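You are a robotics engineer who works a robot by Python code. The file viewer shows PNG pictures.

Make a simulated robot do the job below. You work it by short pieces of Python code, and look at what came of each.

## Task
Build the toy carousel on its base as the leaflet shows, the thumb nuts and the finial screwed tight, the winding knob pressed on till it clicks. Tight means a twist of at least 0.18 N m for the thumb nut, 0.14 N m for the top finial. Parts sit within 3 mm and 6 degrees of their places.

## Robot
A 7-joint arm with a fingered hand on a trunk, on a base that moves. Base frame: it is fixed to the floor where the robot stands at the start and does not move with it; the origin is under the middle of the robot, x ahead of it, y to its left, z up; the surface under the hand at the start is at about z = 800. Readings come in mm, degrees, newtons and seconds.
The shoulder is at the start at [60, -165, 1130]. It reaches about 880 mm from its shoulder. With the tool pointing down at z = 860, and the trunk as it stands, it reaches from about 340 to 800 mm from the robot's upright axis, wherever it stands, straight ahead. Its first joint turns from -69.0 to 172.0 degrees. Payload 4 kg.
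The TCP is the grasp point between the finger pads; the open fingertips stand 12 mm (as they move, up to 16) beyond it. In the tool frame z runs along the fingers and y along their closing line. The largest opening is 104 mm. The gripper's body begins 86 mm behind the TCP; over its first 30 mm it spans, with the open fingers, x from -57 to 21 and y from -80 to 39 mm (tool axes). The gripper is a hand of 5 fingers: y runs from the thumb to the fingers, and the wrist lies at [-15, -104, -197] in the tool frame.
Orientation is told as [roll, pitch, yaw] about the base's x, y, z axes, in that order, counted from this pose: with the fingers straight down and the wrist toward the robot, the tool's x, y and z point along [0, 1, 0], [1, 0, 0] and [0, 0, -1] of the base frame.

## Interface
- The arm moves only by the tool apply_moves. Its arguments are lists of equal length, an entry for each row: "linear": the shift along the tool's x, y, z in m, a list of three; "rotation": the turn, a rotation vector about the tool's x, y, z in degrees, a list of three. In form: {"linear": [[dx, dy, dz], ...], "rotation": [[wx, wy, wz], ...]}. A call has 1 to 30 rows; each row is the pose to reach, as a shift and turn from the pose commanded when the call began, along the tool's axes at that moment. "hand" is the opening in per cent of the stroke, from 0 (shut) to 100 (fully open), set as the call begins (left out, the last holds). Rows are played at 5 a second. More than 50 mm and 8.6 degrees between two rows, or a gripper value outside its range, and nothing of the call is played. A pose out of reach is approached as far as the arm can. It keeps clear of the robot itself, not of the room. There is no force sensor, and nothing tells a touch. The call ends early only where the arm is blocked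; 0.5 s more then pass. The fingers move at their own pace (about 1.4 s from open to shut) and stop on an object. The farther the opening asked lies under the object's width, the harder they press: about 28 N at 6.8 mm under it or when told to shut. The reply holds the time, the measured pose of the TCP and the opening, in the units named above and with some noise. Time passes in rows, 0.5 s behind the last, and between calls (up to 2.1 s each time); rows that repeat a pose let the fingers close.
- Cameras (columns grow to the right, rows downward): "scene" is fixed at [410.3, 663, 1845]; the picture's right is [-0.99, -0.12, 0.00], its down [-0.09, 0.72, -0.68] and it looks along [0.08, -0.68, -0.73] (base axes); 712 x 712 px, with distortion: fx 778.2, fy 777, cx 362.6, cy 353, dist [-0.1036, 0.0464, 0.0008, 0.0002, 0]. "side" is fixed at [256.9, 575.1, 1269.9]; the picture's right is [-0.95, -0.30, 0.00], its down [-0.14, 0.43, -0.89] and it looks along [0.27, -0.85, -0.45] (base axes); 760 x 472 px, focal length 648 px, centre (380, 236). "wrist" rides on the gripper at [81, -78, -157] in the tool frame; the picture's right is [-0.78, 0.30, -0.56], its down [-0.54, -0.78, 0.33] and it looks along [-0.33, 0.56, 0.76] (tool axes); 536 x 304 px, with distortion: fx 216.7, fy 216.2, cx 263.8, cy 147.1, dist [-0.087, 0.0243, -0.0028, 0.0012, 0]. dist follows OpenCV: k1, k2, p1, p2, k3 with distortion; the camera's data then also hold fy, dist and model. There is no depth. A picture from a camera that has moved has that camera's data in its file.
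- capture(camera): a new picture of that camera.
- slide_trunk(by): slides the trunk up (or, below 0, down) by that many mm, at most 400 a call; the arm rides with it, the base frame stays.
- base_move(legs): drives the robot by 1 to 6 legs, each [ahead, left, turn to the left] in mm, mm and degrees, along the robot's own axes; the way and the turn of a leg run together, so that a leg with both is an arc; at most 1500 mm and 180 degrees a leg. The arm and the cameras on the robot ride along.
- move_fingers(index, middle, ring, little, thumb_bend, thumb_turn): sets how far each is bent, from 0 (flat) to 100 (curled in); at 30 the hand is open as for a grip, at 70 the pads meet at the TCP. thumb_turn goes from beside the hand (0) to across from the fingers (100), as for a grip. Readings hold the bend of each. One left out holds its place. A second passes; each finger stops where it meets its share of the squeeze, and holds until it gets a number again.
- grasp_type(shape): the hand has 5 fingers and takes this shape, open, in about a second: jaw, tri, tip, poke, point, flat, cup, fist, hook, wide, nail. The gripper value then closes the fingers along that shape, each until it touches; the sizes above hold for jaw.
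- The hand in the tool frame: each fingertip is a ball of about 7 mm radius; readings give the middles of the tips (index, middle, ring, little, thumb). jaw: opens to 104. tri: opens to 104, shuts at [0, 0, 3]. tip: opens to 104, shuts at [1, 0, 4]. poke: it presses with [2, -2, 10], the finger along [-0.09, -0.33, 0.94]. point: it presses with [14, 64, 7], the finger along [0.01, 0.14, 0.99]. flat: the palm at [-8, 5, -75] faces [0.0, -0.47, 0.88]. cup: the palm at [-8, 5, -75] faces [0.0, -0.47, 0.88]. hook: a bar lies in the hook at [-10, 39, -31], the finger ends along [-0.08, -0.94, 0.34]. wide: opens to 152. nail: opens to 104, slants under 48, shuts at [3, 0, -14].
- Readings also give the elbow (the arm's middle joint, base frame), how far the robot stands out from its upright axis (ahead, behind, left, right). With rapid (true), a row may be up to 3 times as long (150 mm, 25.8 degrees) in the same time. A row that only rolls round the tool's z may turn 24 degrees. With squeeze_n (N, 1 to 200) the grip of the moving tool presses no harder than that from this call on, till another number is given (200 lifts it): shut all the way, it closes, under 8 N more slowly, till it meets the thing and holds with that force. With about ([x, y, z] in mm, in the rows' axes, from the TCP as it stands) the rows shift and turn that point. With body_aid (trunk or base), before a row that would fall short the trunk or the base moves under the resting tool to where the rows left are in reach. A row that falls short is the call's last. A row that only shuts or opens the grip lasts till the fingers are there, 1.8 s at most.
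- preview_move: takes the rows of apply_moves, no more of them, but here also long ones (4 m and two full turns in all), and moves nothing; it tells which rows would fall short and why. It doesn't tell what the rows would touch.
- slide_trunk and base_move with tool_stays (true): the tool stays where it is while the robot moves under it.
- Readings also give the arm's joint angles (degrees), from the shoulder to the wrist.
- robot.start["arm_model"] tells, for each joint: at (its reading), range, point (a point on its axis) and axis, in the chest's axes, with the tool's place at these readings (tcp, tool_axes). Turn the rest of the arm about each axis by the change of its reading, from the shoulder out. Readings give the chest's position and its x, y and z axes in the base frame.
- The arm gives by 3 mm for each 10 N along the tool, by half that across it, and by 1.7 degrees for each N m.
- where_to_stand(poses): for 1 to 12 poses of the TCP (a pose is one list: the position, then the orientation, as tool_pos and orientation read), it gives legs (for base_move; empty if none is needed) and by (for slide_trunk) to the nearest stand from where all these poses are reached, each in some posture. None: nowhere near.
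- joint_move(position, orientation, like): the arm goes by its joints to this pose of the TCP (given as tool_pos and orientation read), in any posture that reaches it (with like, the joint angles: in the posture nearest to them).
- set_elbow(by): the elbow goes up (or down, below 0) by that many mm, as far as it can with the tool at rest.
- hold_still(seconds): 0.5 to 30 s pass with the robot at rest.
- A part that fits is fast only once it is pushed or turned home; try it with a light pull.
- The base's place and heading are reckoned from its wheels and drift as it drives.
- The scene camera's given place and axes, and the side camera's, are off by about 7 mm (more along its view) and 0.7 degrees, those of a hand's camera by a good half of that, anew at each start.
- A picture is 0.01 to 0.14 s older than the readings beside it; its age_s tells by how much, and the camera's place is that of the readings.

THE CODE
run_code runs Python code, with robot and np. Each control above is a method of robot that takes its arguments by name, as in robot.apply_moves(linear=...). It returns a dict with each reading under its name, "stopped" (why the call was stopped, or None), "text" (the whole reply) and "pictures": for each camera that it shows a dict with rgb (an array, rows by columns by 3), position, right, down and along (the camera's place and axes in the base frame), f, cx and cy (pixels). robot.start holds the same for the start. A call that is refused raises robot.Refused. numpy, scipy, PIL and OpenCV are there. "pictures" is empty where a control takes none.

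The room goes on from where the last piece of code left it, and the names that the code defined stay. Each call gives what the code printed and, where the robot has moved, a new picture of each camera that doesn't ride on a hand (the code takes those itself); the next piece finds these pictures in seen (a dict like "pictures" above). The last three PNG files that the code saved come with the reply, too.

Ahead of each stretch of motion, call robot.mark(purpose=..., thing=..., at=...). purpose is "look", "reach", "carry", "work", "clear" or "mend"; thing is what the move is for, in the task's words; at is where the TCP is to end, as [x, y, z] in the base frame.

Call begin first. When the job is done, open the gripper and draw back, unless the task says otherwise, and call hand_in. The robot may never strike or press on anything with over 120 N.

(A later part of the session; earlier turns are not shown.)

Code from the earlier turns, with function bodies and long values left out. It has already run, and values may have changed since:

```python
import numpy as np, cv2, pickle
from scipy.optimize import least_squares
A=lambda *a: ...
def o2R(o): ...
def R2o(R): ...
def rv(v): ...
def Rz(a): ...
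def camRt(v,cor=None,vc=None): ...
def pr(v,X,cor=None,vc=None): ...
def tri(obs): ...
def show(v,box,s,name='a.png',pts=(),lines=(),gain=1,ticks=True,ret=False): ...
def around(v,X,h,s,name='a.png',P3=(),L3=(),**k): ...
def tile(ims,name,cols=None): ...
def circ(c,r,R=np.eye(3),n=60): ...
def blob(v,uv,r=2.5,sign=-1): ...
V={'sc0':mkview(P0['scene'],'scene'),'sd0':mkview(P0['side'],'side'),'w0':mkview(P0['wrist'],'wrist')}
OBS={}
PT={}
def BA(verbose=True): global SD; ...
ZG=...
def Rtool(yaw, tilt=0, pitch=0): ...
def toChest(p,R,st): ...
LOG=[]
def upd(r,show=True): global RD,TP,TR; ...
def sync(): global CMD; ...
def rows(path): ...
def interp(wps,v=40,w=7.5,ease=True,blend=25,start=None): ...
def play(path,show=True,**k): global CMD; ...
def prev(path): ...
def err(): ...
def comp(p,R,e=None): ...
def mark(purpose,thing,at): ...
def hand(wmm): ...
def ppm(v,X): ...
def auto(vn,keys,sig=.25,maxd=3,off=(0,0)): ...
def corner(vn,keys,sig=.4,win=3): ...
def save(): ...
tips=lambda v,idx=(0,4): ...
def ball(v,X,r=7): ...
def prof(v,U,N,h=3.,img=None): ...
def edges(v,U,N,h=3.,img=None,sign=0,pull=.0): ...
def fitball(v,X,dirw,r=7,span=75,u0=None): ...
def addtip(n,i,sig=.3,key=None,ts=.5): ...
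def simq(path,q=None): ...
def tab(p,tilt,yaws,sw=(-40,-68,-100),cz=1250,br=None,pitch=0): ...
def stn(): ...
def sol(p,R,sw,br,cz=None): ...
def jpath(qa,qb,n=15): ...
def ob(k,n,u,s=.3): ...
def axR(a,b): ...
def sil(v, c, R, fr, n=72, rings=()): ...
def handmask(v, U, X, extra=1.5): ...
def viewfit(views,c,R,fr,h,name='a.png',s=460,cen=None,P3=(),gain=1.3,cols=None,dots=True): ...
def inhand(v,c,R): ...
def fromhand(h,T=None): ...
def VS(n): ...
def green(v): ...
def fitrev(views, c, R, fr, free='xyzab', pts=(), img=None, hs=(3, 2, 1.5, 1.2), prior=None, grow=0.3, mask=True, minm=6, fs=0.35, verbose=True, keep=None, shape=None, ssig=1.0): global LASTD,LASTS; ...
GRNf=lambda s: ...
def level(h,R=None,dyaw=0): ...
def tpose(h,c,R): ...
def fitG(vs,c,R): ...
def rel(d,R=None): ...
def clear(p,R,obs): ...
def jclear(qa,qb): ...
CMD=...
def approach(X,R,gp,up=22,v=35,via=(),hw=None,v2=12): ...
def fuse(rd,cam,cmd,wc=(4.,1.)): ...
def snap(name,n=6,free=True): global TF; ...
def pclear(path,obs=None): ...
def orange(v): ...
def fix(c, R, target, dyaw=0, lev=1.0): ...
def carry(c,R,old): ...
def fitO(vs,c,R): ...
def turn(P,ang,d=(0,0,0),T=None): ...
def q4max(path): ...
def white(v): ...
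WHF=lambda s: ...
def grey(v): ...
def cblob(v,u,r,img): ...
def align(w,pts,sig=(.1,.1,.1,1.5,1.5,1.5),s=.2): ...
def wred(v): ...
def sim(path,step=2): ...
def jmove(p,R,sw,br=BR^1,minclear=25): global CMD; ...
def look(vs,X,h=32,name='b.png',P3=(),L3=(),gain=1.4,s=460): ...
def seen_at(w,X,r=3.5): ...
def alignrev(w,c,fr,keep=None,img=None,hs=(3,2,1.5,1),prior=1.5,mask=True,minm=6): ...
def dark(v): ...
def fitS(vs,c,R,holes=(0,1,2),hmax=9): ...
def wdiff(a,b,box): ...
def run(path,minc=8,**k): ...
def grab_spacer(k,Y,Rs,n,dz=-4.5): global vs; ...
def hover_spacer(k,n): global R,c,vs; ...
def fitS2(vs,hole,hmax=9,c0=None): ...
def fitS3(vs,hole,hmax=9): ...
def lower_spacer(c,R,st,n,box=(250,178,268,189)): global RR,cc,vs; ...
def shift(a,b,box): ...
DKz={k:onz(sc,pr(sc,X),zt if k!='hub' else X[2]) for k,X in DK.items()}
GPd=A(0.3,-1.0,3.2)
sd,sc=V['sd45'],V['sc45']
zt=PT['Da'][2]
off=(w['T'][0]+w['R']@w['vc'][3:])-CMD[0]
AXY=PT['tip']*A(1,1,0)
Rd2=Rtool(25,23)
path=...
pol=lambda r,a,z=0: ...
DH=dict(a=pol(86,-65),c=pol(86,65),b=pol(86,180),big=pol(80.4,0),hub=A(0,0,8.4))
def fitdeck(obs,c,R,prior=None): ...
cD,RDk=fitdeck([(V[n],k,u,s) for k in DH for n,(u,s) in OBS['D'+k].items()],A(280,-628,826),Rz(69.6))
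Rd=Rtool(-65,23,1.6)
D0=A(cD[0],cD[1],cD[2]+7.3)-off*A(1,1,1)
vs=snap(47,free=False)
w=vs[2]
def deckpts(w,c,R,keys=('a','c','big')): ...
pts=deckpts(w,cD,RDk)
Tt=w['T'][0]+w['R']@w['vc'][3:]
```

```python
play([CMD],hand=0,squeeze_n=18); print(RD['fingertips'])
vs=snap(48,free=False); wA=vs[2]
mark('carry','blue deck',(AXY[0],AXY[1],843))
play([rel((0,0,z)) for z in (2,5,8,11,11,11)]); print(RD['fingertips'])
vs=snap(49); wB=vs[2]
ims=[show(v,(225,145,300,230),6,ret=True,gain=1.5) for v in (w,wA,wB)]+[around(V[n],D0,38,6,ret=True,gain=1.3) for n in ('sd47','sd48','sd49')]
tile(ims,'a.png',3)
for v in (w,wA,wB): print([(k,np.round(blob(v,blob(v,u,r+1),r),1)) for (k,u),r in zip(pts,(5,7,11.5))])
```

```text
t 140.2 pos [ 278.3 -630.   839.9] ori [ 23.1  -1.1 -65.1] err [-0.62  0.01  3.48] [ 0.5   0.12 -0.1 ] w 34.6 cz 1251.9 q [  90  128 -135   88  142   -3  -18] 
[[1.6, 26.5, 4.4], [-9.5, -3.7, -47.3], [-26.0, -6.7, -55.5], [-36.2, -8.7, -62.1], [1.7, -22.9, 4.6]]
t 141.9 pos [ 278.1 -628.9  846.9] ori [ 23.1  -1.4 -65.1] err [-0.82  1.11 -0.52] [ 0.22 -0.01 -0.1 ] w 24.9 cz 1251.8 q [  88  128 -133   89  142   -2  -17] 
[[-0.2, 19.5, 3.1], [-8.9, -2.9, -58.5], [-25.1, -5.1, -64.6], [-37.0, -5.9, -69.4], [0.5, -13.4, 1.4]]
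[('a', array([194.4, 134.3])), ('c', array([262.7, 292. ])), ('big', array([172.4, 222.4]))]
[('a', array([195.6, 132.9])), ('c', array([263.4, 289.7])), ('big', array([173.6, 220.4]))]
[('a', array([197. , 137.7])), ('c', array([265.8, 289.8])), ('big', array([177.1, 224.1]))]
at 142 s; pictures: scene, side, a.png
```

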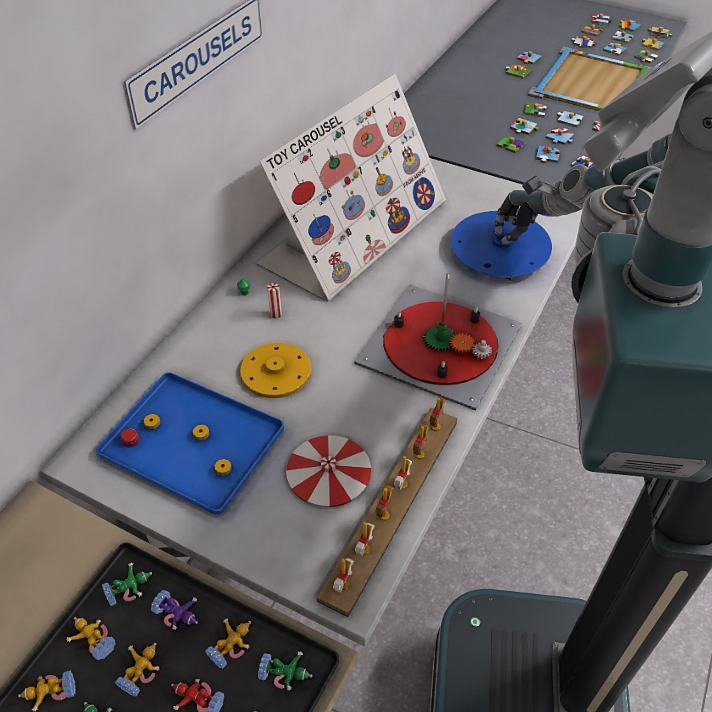

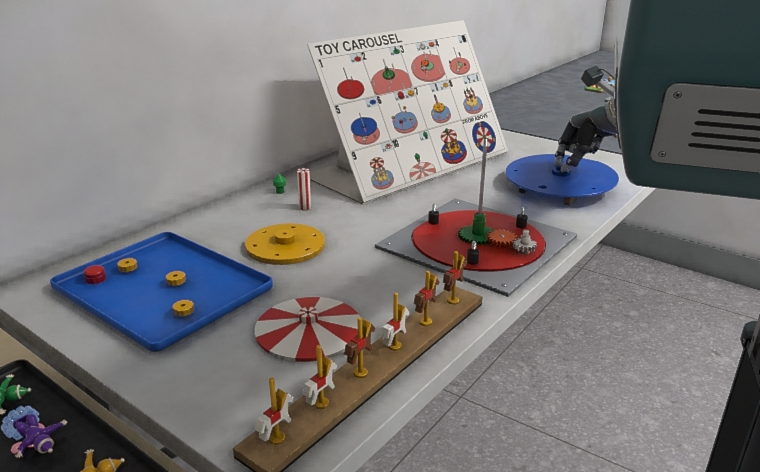

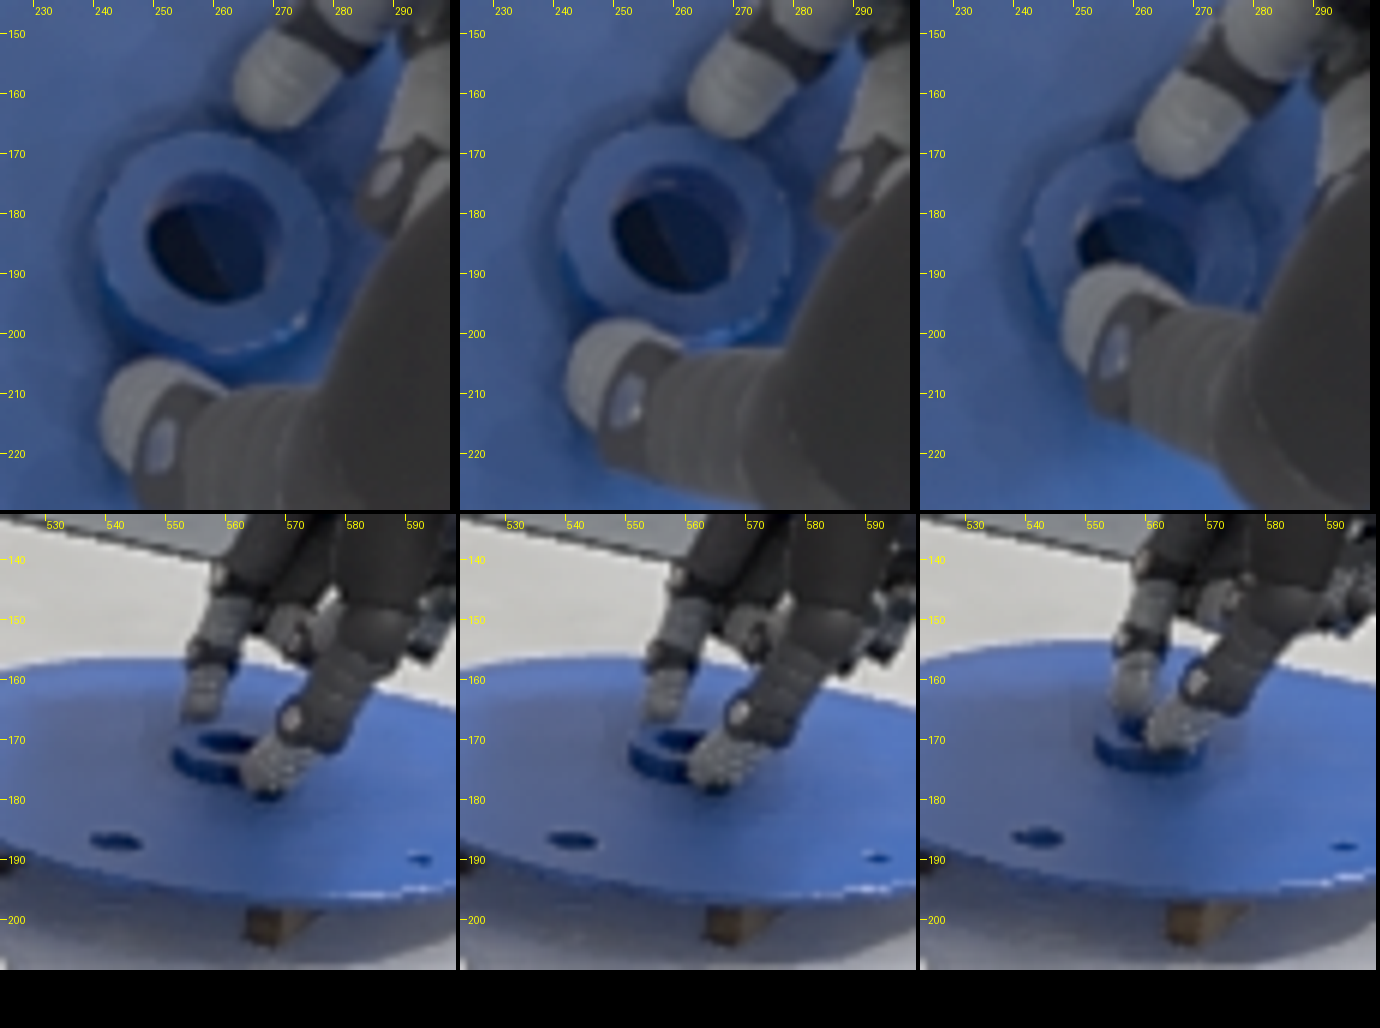

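```python
def deckobs(vs,c,R,keys=None,sig=.25):
    out=[]
    for v in vs:
        for k in (keys or {}).get(v['cam'],('a','c','big')):
            X=c+R@DH[k]; r={'big':8,'hub':10}.get(k,3.7)*ppm(v,X)+1.2; u=blob(v,blob(v,blob(v,pr(v,X),r+2),r+1),r); out.append((v,k,u,sig))
    return out
o=deckobs(vs,cD+A(0,0,4),RDk); c1,R1=fitdeck(o,cD,RDk)
print([R1.T@(t-c1) for t in tips(vs[2])])
tile([around(v,D0,14,24,ret=True,gain=1.5) for v in vs[:2]],'b.png')
```

```text
deck [ 280.35 -632.1   829.22] tilt [1.47 2.05] yaw 70.41 sd [0.17 0.17 0.58 0.58 0.31 0.13] res [('si', 'a', [-0.3, 0.1]), ('si', 'c', [0.2, 0.0]), ('si', 'big', [0.2, 0.1]), ('sc', 'a', [-0.2, -0.0]), ('sc', 'c', [-0.1, -0.1]), ('sc', 'big', [0.1, -0.2]), ('wr', 'a', [-0.3, -0.0]), ('wr', 'c', [-0.2, 0.3]), ('wr', 'big', [0.5, -0.2])]
[array([-12.15, -11.9 ,  15.25]), array([11.25, 11.25, 16.95])]
at 142 s; pictures: b.png
```

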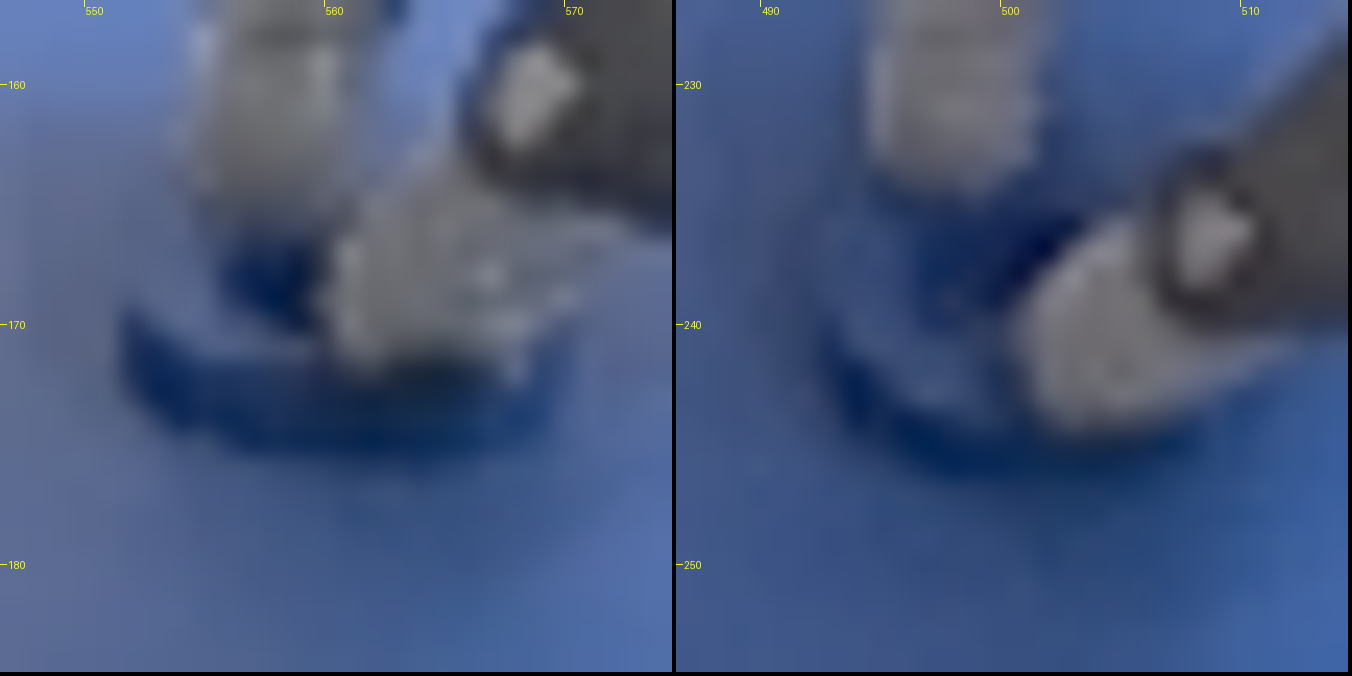

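```python
def deckstate(n,c,R,free=True):
    global vs
    vs=snap(n,free=free); o=deckobs(vs,c,R); c,R=fitdeck(o,c,R); h=inhand(vs[2],c,R)
    print('  in hand',h[0],np.degrees(h[1][:,2]),'tips',[R.T@(t-c) for t in tips(vs[2])],'wrist px',[np.round(x[2],1) for x in o[-3:]]); return c,R
play([rel((0,0,z)) for z in (3,6,7)]); c2,R2=deckstate(50,c1+A(0,0,6),R1)
r=robot.hold_still(seconds=1.5); upd(r); c3,R3=deckstate(51,c2,R2)
ims=[show(V[n],(225,145,300,230),6,ret=True,gain=1.5) for n in ('w49','w50','w51')]+[around(V[n],D0,38,6,ret=True,gain=1.3) for n in ('sd49','sd50','sd51')]
tile(ims,'a.png',3)
```

```text
t 143.0 pos [ 278.6 -630.2  854.3] ori [ 23.2  -1.5 -65.1] err [-0.32 -0.19 -0.12] [ 0.18 -0.14 -0.09] w 14.0 cz 1251.8 q [  86  128 -131   90  142   -2  -16] 
deck [ 281.47 -631.43  826.53] tilt [0.62 1.61] yaw 68.44 sd [0.17 0.17 0.73 0.87 0.41 0.13] res [('si', 'a', [-0.4, 0.1]), ('si', 'c', [-0.1, -0.0]), ('si', 'big', [-7.3, -12.0]), ('sc', 'a', [-0.3, -0.1]), ('sc', 'c', [-0.3, 0.1]), ('sc', 'big', [-0.2, 0.2]), ('wr', 'a', [0.0, -0.0]), ('wr', 'c', [0.1, 0.3]), ('wr', 'big', [0.6, 0.3])]
  in hand [-9.09  1.72 26.41] [ 23.62   0.3  -52.2 ] tips [array([-6.86, -6.65, 26.12]), array([ 4.95,  6.42, 27.25])] wrist px [array([197.5, 140.4]), array([257.5, 289.4]), array([175.5, 222.9])]
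t 144.8 pos [ 278.7 -630.1  854.3] ori [ 23.2  -1.5 -65.1] err [-0.22 -0.09 -0.12] [ 0.18 -0.14 -0.09] w 0.0 cz 1251.8 q [  86  128 -131   90  142   -2  -16] 
deck [ 281.48 -631.32  825.67] tilt [0.07 0.21] yaw 68.45 sd [0.17 0.16 0.57 0.55 0.31 0.12] res [('si', 'a', [-0.5, 0.0]), ('si', 'c', [-0.1, -0.0]), ('si', 'big', [-0.0, 0.0]), ('sc', 'a', [-0.3, -0.1]), ('sc', 'c', [-0.3, 0.1]), ('sc', 'big', [-0.2, -0.2]), ('wr', 'a', [-0.0, -0.0]), ('wr', 'c', [0.1, 0.4]), ('wr', 'big', [0.4, 0.0])]
  in hand [-9.43  1.6  27.2 ] [ 22.62   1.34 -52.63] tips [array([-0.39, -2.37, 26.11]), array([ 1.91,  5.94, 26.25])] wrist px [array([197.5, 140.4]), array([257.5, 289.5]), array([175.5, 223. ])]
at 145 s; pictures: scene, side, a.png
```

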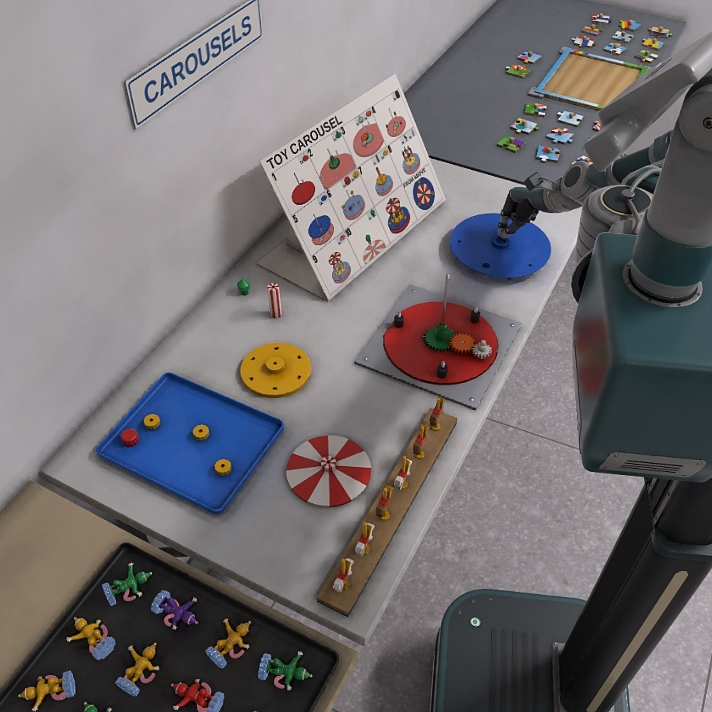

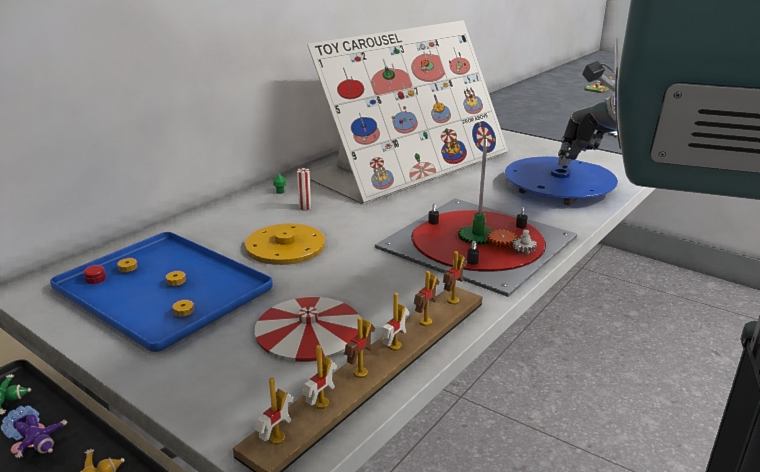

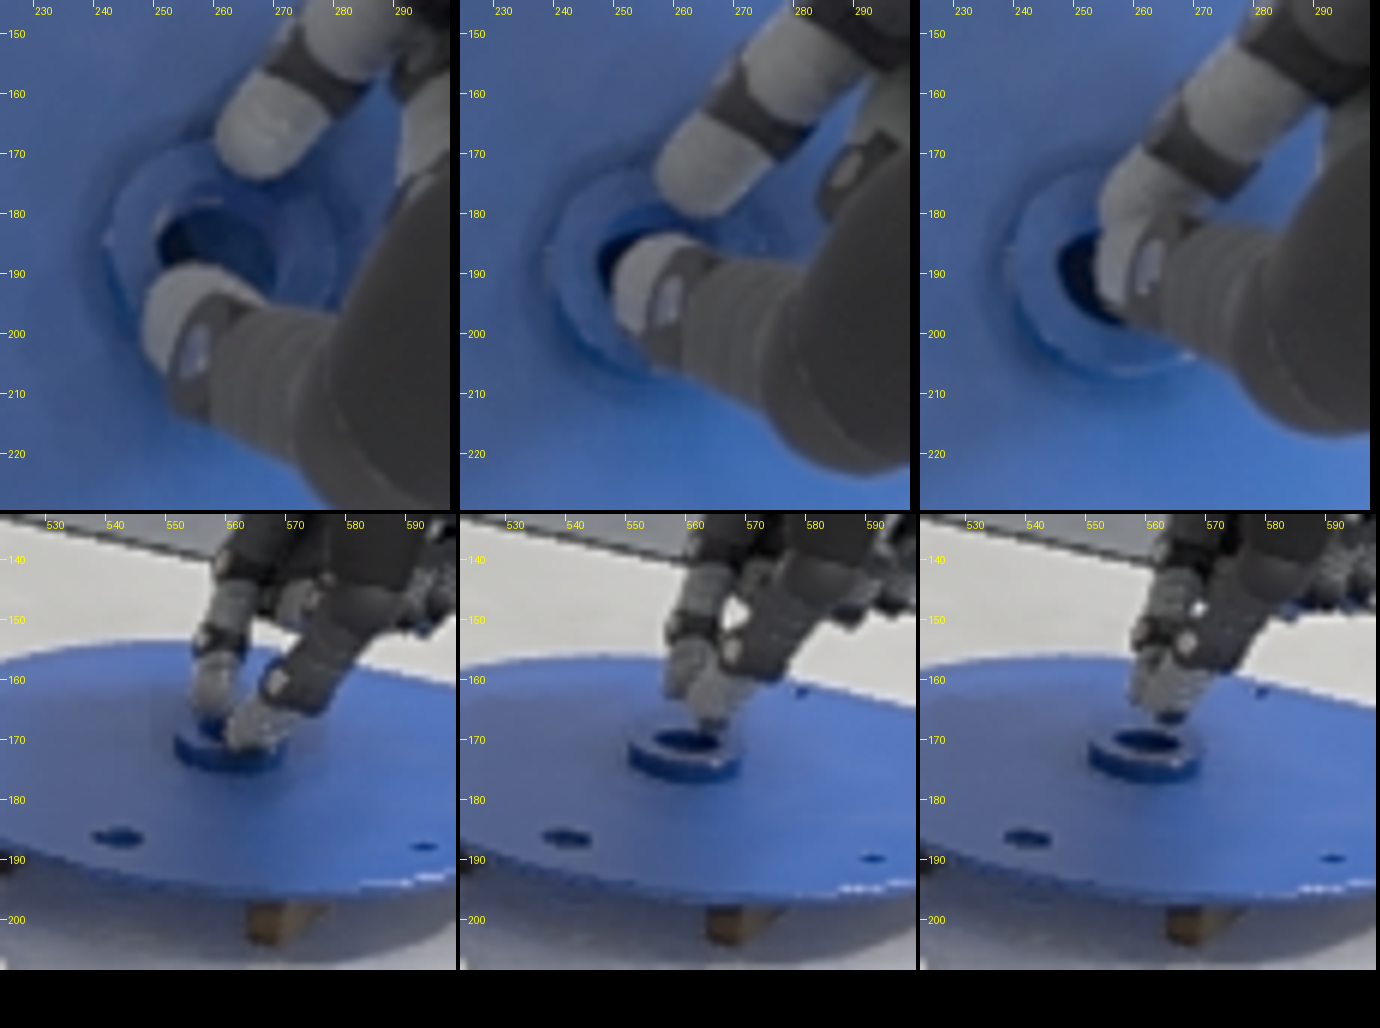

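```python
vs=snap(52,free=True)
show(V['sd52'],(0,0,760,472),1.8,'a.png')
show(V['sc52'],(0,0,712,712),1.6,'b.png')
show(V['w52'],(0,0,536,304),2.4,'c.png')
```

```text
at 145 s; pictures: a.png, b.png, c.png
```

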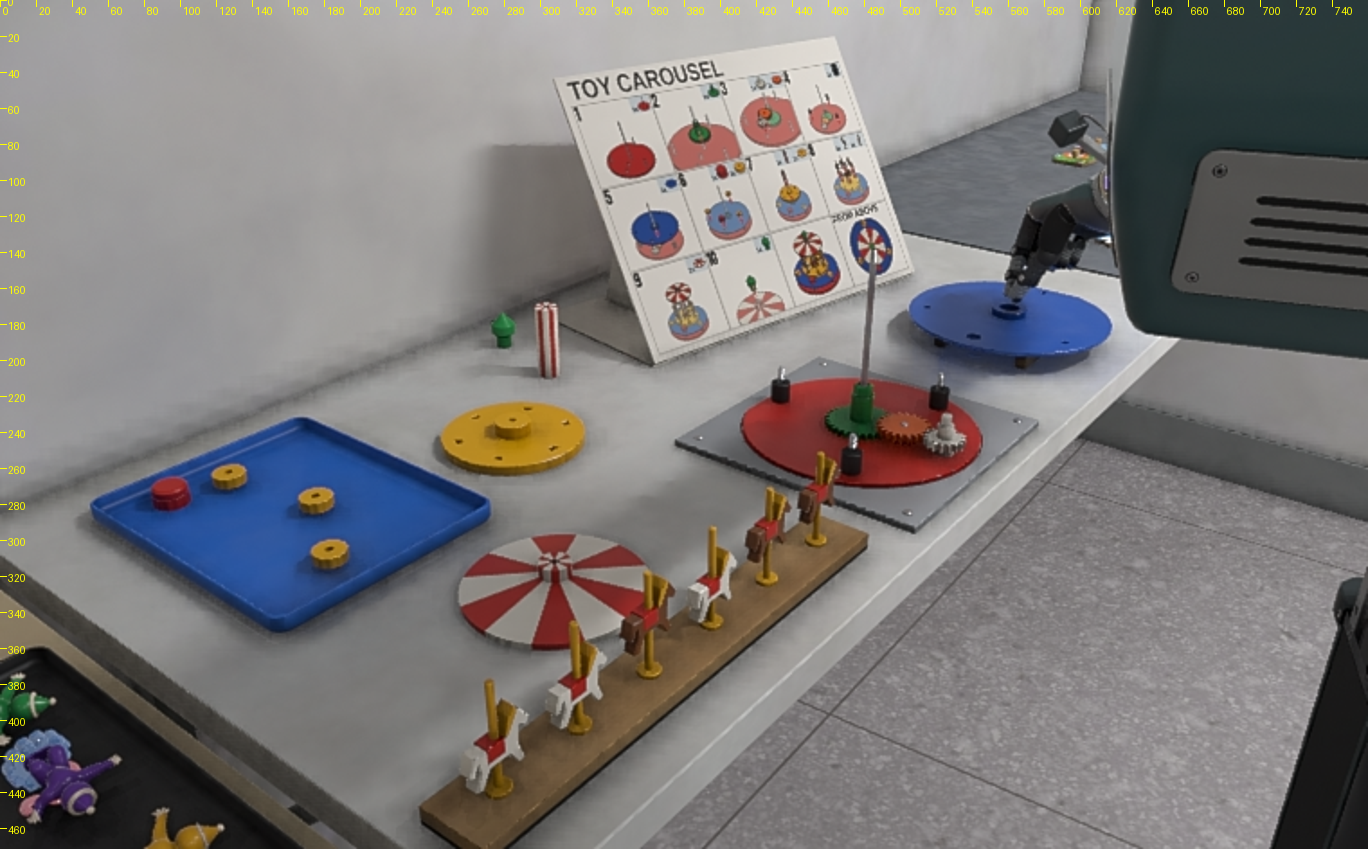

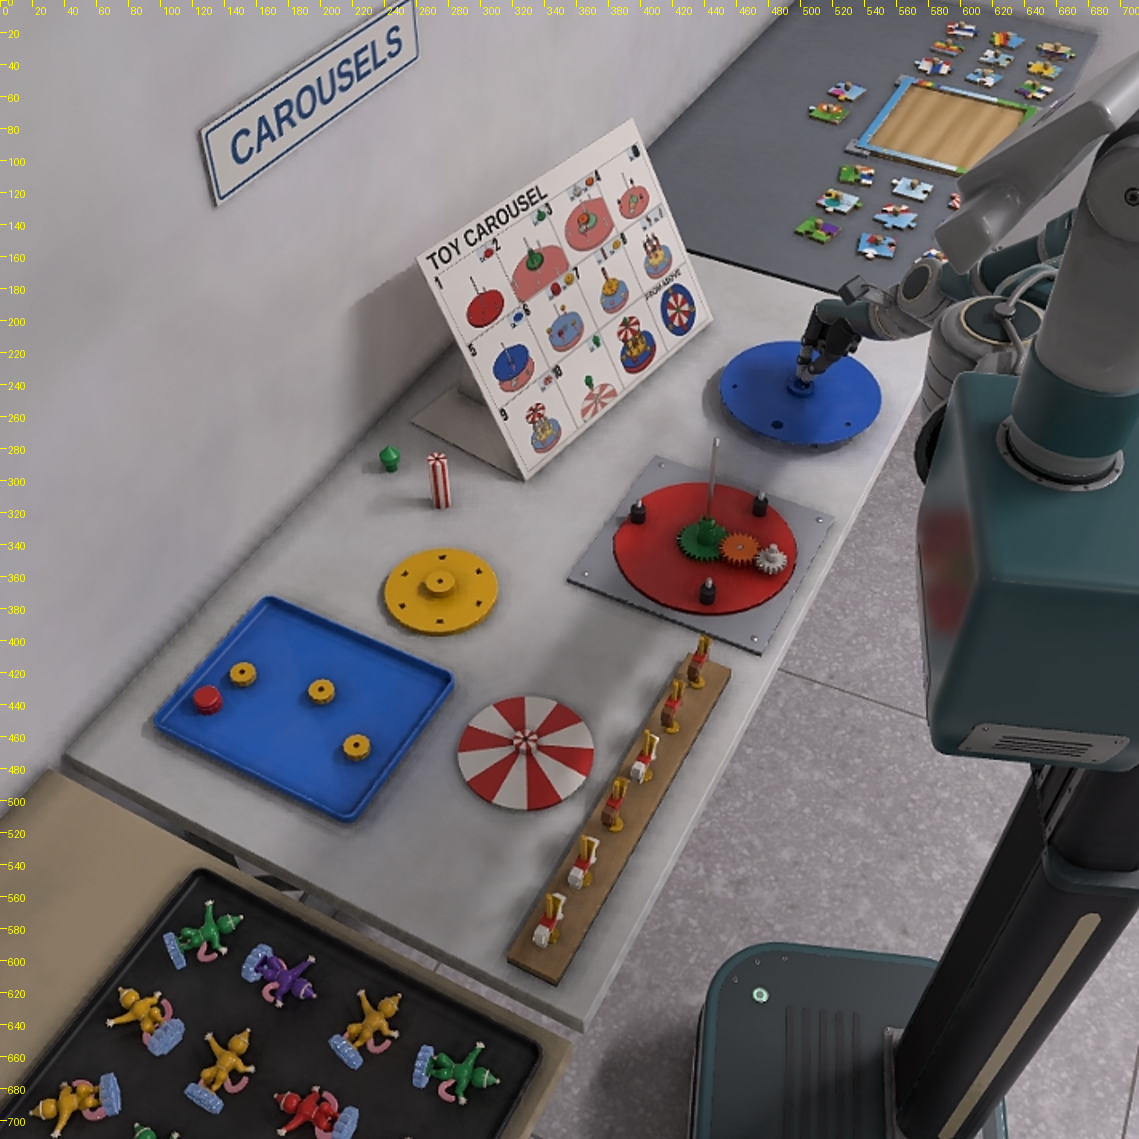

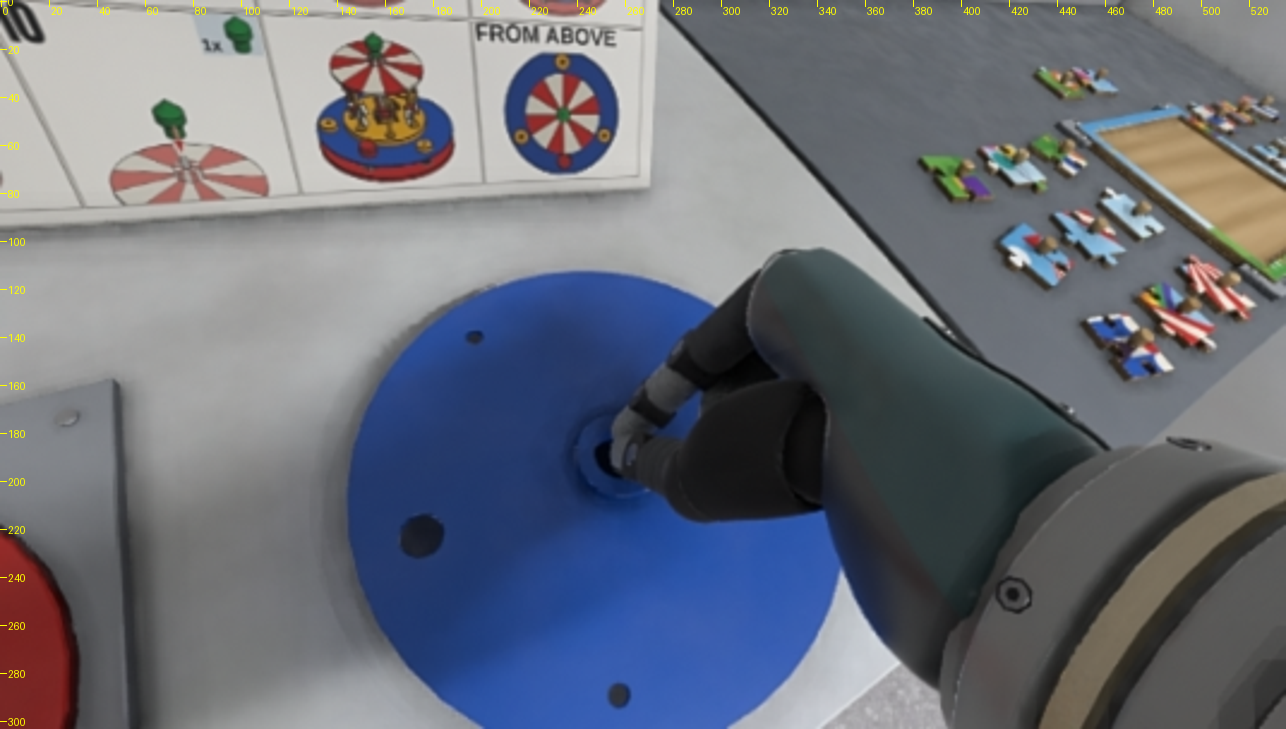

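```python
mark('mend','deck',(281.5,-631.3,826))
upd(robot.grasp_type(shape='nail')); print(RD['fingertips'],RD['bend'])
print(CMD[0],R2o(CMD[1]))
play([(CMD[0],CMD[1])],hand=hand(45)); print(RD['fingertips'],RD['bend'])
vs=snap(53,n=12)
T=A(RD['fingertips']); Pw=[TP+TR@T[i] for i in (0,4)]; print(Pw)
show(V['w53'],(200,90,380,240),7,'a.png',pts=[pr(V['w53'],p) for p in Pw],gain=1.6)
look(vs[:2],(Pw[0]+Pw[1])/2,h=60,name='b.png',P3=Pw,s=640)
```

```text
t 145.7 pos [ 278.7 -630.1  854.3] ori [ 23.2  -1.5 -65.1] err [-0.22 -0.09 -0.12] [ 0.18 -0.14 -0.09] w 96.3 cz 1251.8 q [  86  128 -131   90  142   -2  -16] 
[[-0.1, 55.3, 2.9], [-8.1, -3.6, -47.9], [-25.2, -6.7, -57.5], [-36.5, -8.3, -63.6], [-0.2, -54.0, 2.9]] [32.0, 93.0, 96.0, 97.0, 33.0, 98.0]
[ 278.92 -630.01  854.42] [ 23.   -1.6 -65. ]
t 147.7 pos [ 278.7 -630.1  854.3] ori [ 23.2  -1.5 -65.1] err [-0.22 -0.09 -0.12] [ 0.18 -0.14 -0.09] w 44.0 cz 1251.8 q [  86  128 -131   90  142   -2  -16] 
[[1.1, 28.6, -14.4], [-7.8, -4.1, -46.1], [-24.5, -7.2, -54.8], [-35.7, -8.8, -62.0], [0.7, -29.3, -12.9]] [62.0, 93.0, 95.0, 96.0, 40.0, 100.0]
[array([ 286.36, -657.67,  868.71]), array([ 262.21, -605.11,  865.66])]
at 148 s; pictures: scene, side, a.png, b.png
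```

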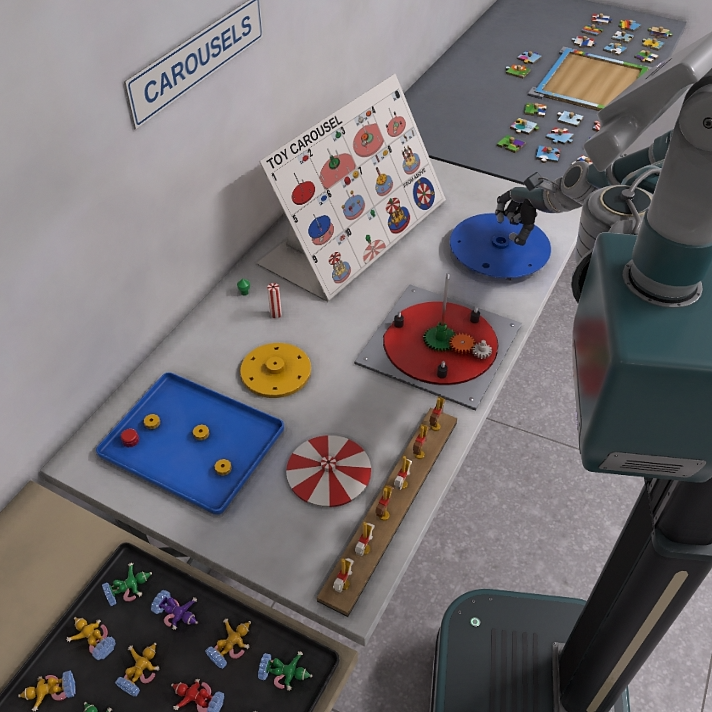

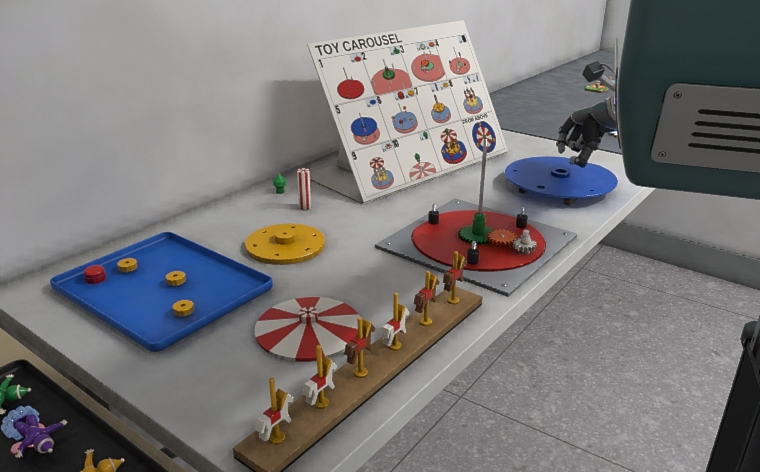

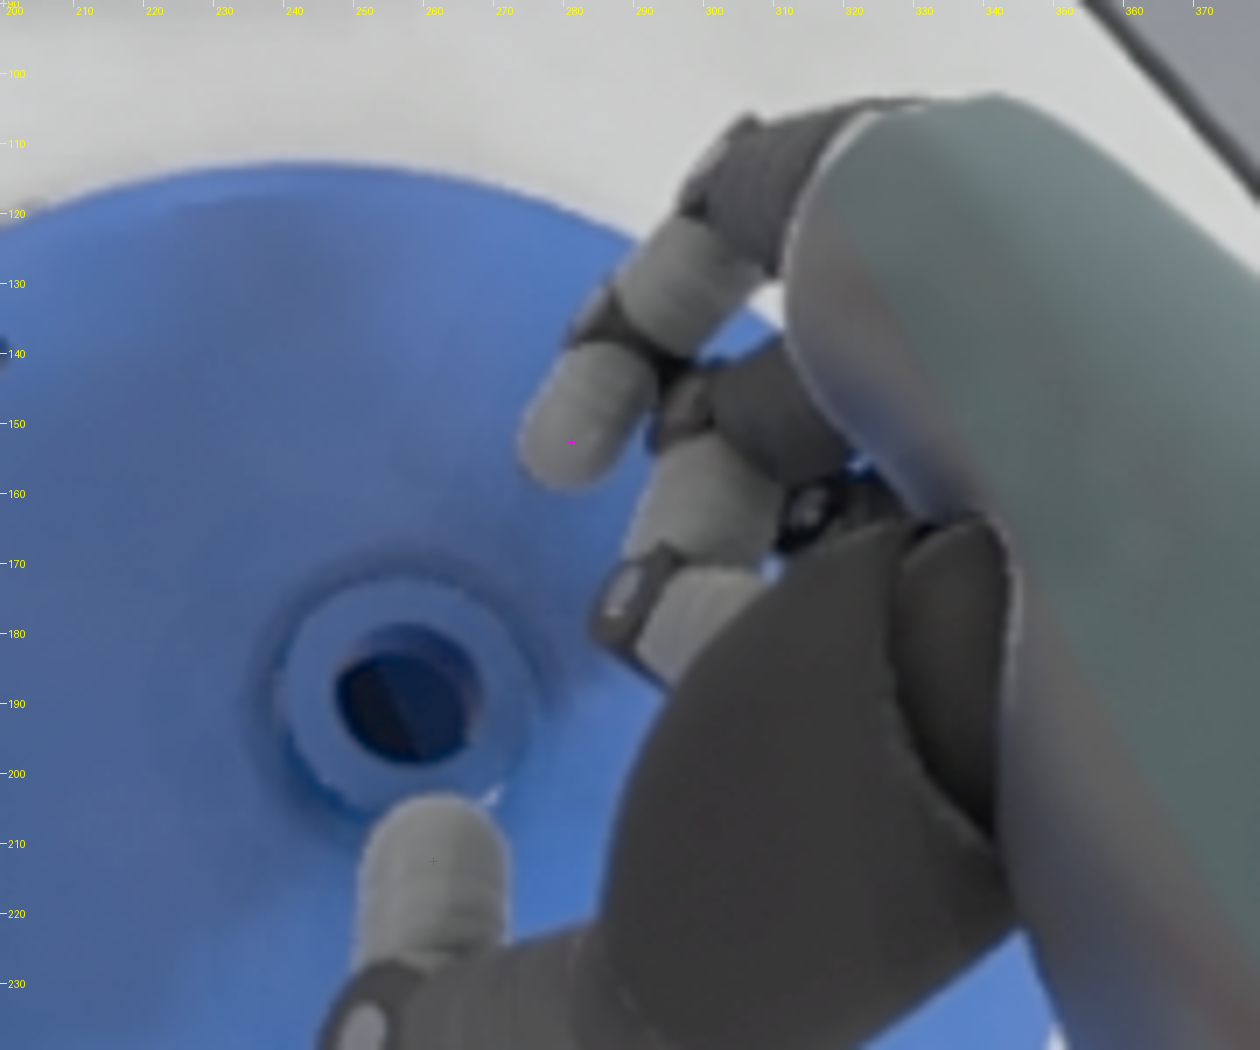

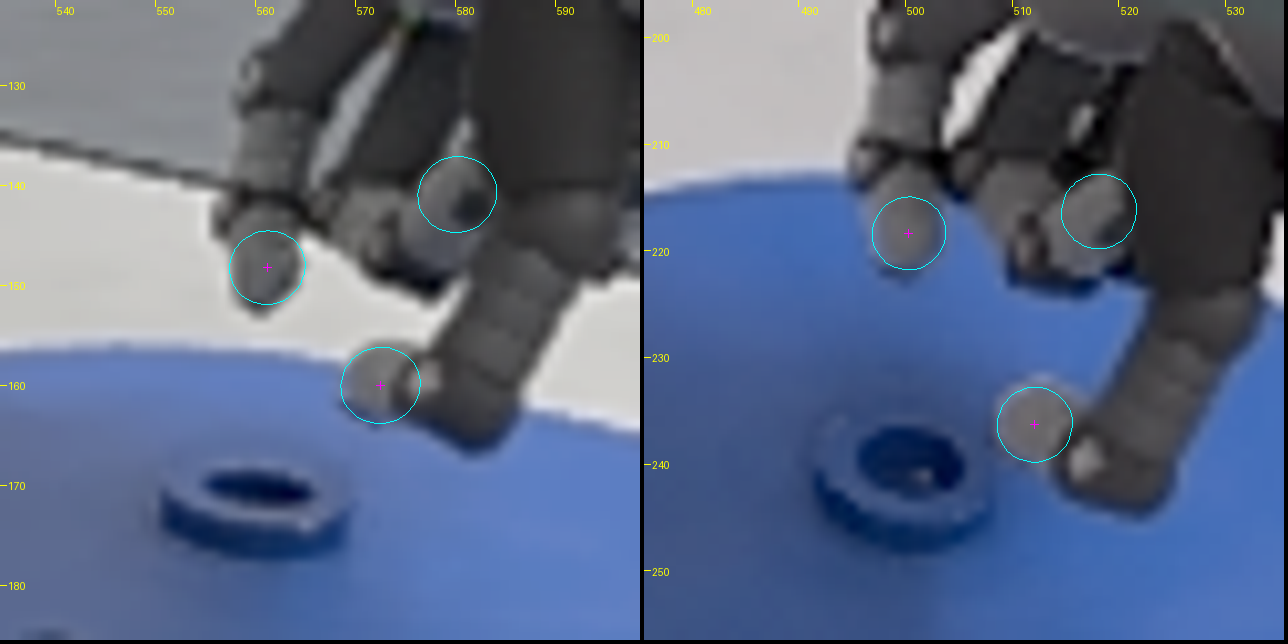

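```python
sd,sc,w=VS(53)
X,r=tri([(sd,A(582,162.7)),(sc,A(521,241))]); print(X,r,TR.T@(X-TP))
Xb,r=tri([(sd,A(572.6,160)),(sc,A(512,236.2))]); print(Xb,r,TR.T@(Xb-TP))
T=A(RD['fingertips'])
ims=[]
for v in (sd,sc):
  for i in (0,4):
    P=TP+TR@T[i]
    ims.append(around(v,P,14,22,ret=True,gain=1.8,L3=[ball(v,P,7)],ticks=False))
tile(ims,'a.png',2)
for v in (sd,sc,w):
    d=(TP-camRt(v)[1]); d/=np.linalg.norm(d); print(v['cam'],'view dir in tool',TR.T@d,'right',TR.T@camRt(v)[0][:,0],'down',TR.T@camRt(v)[0][:,1],ppm(v,TP))
```

```text
[ 245.04 -589.52  867.9 ] [ 0.02 -0.   -0.02  0.  ] [ -6.47 -50.61 -19.02]
[ 262.26 -605.74  865.51] [-0.08  0.01  0.09 -0.02] [  0.44 -28.72 -12.83]
side view dir in tool [-0.49  0.86  0.17] right [-0.91 -0.12 -0.4 ] down [-0.3  -0.47  0.83] 0.528645273828594
scene view dir in tool [-0.62  0.67  0.41] right [-0.87 -0.3  -0.38] down [-0.06 -0.71  0.7 ] 0.4915656085268572
wrist view dir in tool [-0.42  0.41  0.81] right [-0.78  0.3  -0.55] down [-0.53 -0.78  0.33] 1.1240207430587557
at 148 s; pictures: a.png
```

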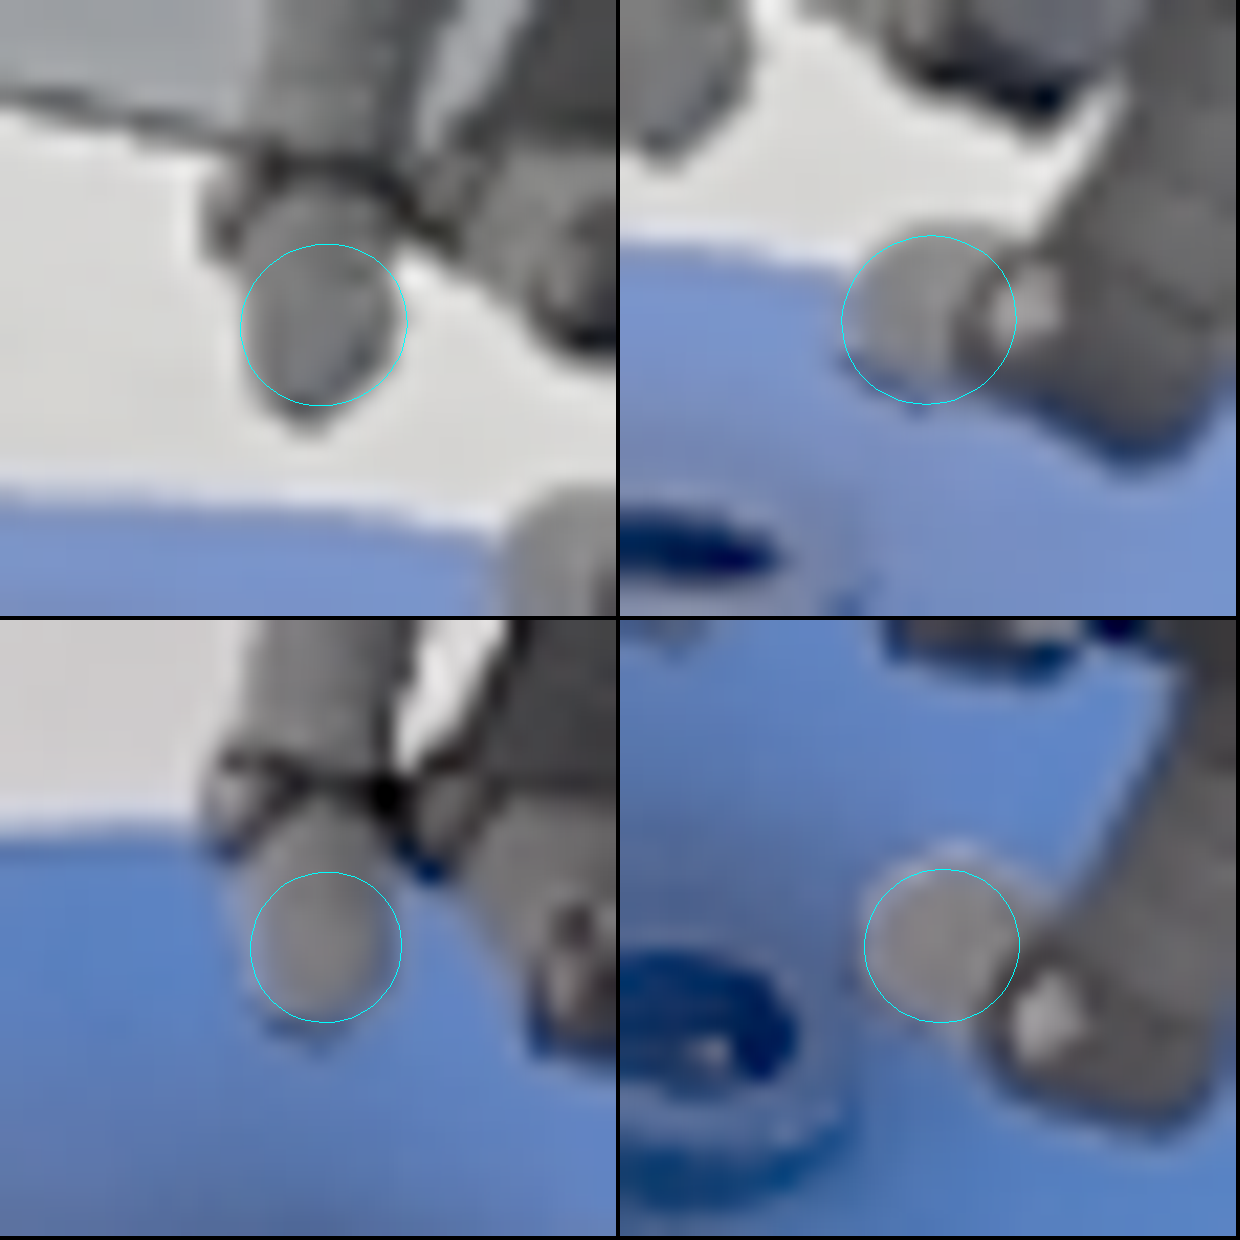

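```python
for l in LOG[-14:]:
    p=A(l['tool_pos']); R=o2R(l['orientation']); T=A(l['fingertips'])
    print(l['t'],p,l['orientation'],l['grip_width'],T[0],T[4],'world',p+R@T[0],p+R@T[4])
print(c3,R3)
import dis
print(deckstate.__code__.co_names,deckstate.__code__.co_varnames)
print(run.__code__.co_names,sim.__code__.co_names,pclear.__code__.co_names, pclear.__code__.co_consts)
o=deckstate(54,c3,R3); print(o)
```

```text
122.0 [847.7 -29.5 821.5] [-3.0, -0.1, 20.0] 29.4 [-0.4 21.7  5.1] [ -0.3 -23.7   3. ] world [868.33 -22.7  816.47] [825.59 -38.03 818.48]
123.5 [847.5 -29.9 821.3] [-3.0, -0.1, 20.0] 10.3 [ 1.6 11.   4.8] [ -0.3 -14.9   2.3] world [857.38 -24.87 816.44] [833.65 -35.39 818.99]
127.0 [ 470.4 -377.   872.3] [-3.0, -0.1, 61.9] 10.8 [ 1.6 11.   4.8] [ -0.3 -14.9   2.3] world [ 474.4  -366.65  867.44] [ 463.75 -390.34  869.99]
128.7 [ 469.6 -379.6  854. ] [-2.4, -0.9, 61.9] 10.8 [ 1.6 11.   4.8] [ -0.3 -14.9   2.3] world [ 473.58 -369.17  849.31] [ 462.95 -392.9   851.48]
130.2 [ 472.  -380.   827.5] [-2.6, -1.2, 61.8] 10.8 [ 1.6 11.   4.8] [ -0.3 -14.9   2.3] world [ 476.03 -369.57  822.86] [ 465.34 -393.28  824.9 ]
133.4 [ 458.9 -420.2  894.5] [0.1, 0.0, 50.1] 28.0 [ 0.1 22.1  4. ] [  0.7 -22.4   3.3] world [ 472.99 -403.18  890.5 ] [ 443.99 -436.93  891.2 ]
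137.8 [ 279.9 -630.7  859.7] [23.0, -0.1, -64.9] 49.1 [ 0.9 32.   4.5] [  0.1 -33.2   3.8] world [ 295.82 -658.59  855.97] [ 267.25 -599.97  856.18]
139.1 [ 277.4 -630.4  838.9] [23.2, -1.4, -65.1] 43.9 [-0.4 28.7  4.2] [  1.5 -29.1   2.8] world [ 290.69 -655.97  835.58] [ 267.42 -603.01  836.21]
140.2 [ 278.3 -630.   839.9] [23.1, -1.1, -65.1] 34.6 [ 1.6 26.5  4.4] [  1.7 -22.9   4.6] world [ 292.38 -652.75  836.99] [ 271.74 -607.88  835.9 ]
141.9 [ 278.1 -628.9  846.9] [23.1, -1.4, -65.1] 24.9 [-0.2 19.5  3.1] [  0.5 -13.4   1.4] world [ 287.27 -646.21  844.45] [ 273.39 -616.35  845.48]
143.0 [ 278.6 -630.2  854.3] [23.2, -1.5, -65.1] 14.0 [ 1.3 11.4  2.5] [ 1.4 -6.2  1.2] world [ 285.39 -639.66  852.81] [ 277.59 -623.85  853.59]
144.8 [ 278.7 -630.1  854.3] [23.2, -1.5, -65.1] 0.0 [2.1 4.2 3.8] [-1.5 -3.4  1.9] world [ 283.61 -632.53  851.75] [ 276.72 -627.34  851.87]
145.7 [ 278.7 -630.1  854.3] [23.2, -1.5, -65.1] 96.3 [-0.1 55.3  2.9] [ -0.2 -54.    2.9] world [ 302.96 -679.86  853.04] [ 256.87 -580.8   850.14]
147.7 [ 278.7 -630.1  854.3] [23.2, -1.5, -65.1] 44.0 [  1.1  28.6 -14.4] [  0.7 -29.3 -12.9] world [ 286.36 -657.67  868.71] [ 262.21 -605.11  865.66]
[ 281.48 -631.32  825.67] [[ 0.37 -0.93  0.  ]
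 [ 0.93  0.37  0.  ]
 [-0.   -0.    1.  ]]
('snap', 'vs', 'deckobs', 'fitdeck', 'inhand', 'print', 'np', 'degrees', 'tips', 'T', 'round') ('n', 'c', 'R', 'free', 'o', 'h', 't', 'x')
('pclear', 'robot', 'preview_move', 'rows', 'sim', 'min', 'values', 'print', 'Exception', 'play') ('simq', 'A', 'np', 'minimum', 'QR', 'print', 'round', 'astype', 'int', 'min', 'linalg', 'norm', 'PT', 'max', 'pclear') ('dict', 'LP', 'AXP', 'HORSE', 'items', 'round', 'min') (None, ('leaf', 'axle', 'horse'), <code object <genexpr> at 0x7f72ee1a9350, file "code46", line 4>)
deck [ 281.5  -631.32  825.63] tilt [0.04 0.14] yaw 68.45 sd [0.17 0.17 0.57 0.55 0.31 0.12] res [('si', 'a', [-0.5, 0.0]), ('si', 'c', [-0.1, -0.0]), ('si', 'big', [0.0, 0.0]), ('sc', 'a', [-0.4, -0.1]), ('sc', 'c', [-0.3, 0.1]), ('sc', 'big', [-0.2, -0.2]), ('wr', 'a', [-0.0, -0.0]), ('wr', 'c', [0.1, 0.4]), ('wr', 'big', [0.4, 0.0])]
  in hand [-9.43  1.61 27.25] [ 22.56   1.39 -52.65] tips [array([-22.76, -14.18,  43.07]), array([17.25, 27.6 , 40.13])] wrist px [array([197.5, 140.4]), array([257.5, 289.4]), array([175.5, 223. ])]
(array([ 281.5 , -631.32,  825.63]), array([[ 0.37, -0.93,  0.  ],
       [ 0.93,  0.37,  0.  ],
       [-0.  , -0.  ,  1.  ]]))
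at 148 s; pictures: none, as the robot has not moved
```

```python
T=A(RD['fingertips']); PN=(T[0]+T[4])/2; dline=TR@(T[0]-T[4]); dline/=np.linalg.norm(dline)
ax=np.cross(dline,[0,0,1.]); ax/=np.linalg.norm(ax); ang=np.degrees(np.arcsin(dline[2])); print(ang)
Rl=rv(-ax*ang)
print((Rl@dline))
Rg=Rl@CMD[1]; print(R2o(Rg))
PN=PN+A(.3,0,0)
c3=A(281.5,-631.3,825.7)
pg=A(281.5,-631.3,835.2)-(Rl@TR)@PN-(TP-CMD[0]); print(pg)
path=interp([(pg+A(0,0,14),Rg)],v=14,w=3,ease=False)+interp([(pg,Rg)],v=6,start=(pg+A(0,0,14),Rg))
print(len(path))
run(path)
T=A(RD['fingertips']); print(T[0],T[4],'world',TP+TR@T[0],TP+TR@T[4])
c4,R4=deckstate(55,c3,R3)
Pw=[TP+TR@T[i] for i in (0,4)]
look(VS(55),(Pw[0]+Pw[1])/2,h=45,name='b.png',P3=Pw,s=520)
```

```text
3.0198687267464193
[ 0.42 -0.91  0.  ]
[ 23.02   1.42 -65.  ]
[ 285.6  -629.42  822.29]
6
end q [  92  124 -138   84  143   -4  -16] min margins [ 78  21   9  56  20 111 156] elbow-axle 467 elbow end [   6.03 -416.32 1230.68] err 0.0 {'leaf': 154, 'axle': 214, 'horse': 416}
t 149.2 pos [ 285.7 -628.4  821.1] ori [ 23.1   1.4 -65.2] err [ 0.1   1.02 -1.19] [ 0.02 -0.08 -0.2 ] w 45.4 cz 1251.8 q [  92  125 -137   85  142   -4  -15] 
[  0.5  29.6 -13.6] [  1.2 -29.4 -14.6] world [ 293.82 -657.59  833.08] [ 269.32 -603.97  835.71]
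deck [ 280.72 -629.99  827.79] tilt [0.65 1.06] yaw 68.01 sd [0.23 0.24 0.77 0.64 0.4  0.17] res [('si', 'a', [-0.0, -0.3]), ('si', 'c', [0.2, -0.6]), ('si', 'big', [0.1, -0.1]), ('sc', 'a', [0.1, -0.3]), ('sc', 'c', [0.0, 0.0]), ('sc', 'big', [-0.1, -0.1]), ('wr', 'a', [0.3, 0.5]), ('wr', 'c', [-0.5, -3.4]), ('wr', 'big', [-0.1, 1.3])]
  in hand [-1.9  -1.36 -6.95] [ 23.4   -2.03 -52.26] tips [array([-21.7 , -22.42,   5.95]), array([18.73, 20.45,  9.24])] wrist px [array([200.5, 124.6]), array([272.3, 303.5]), array([176. , 219.6])]
at 149 s; pictures: scene, side, b.png
```

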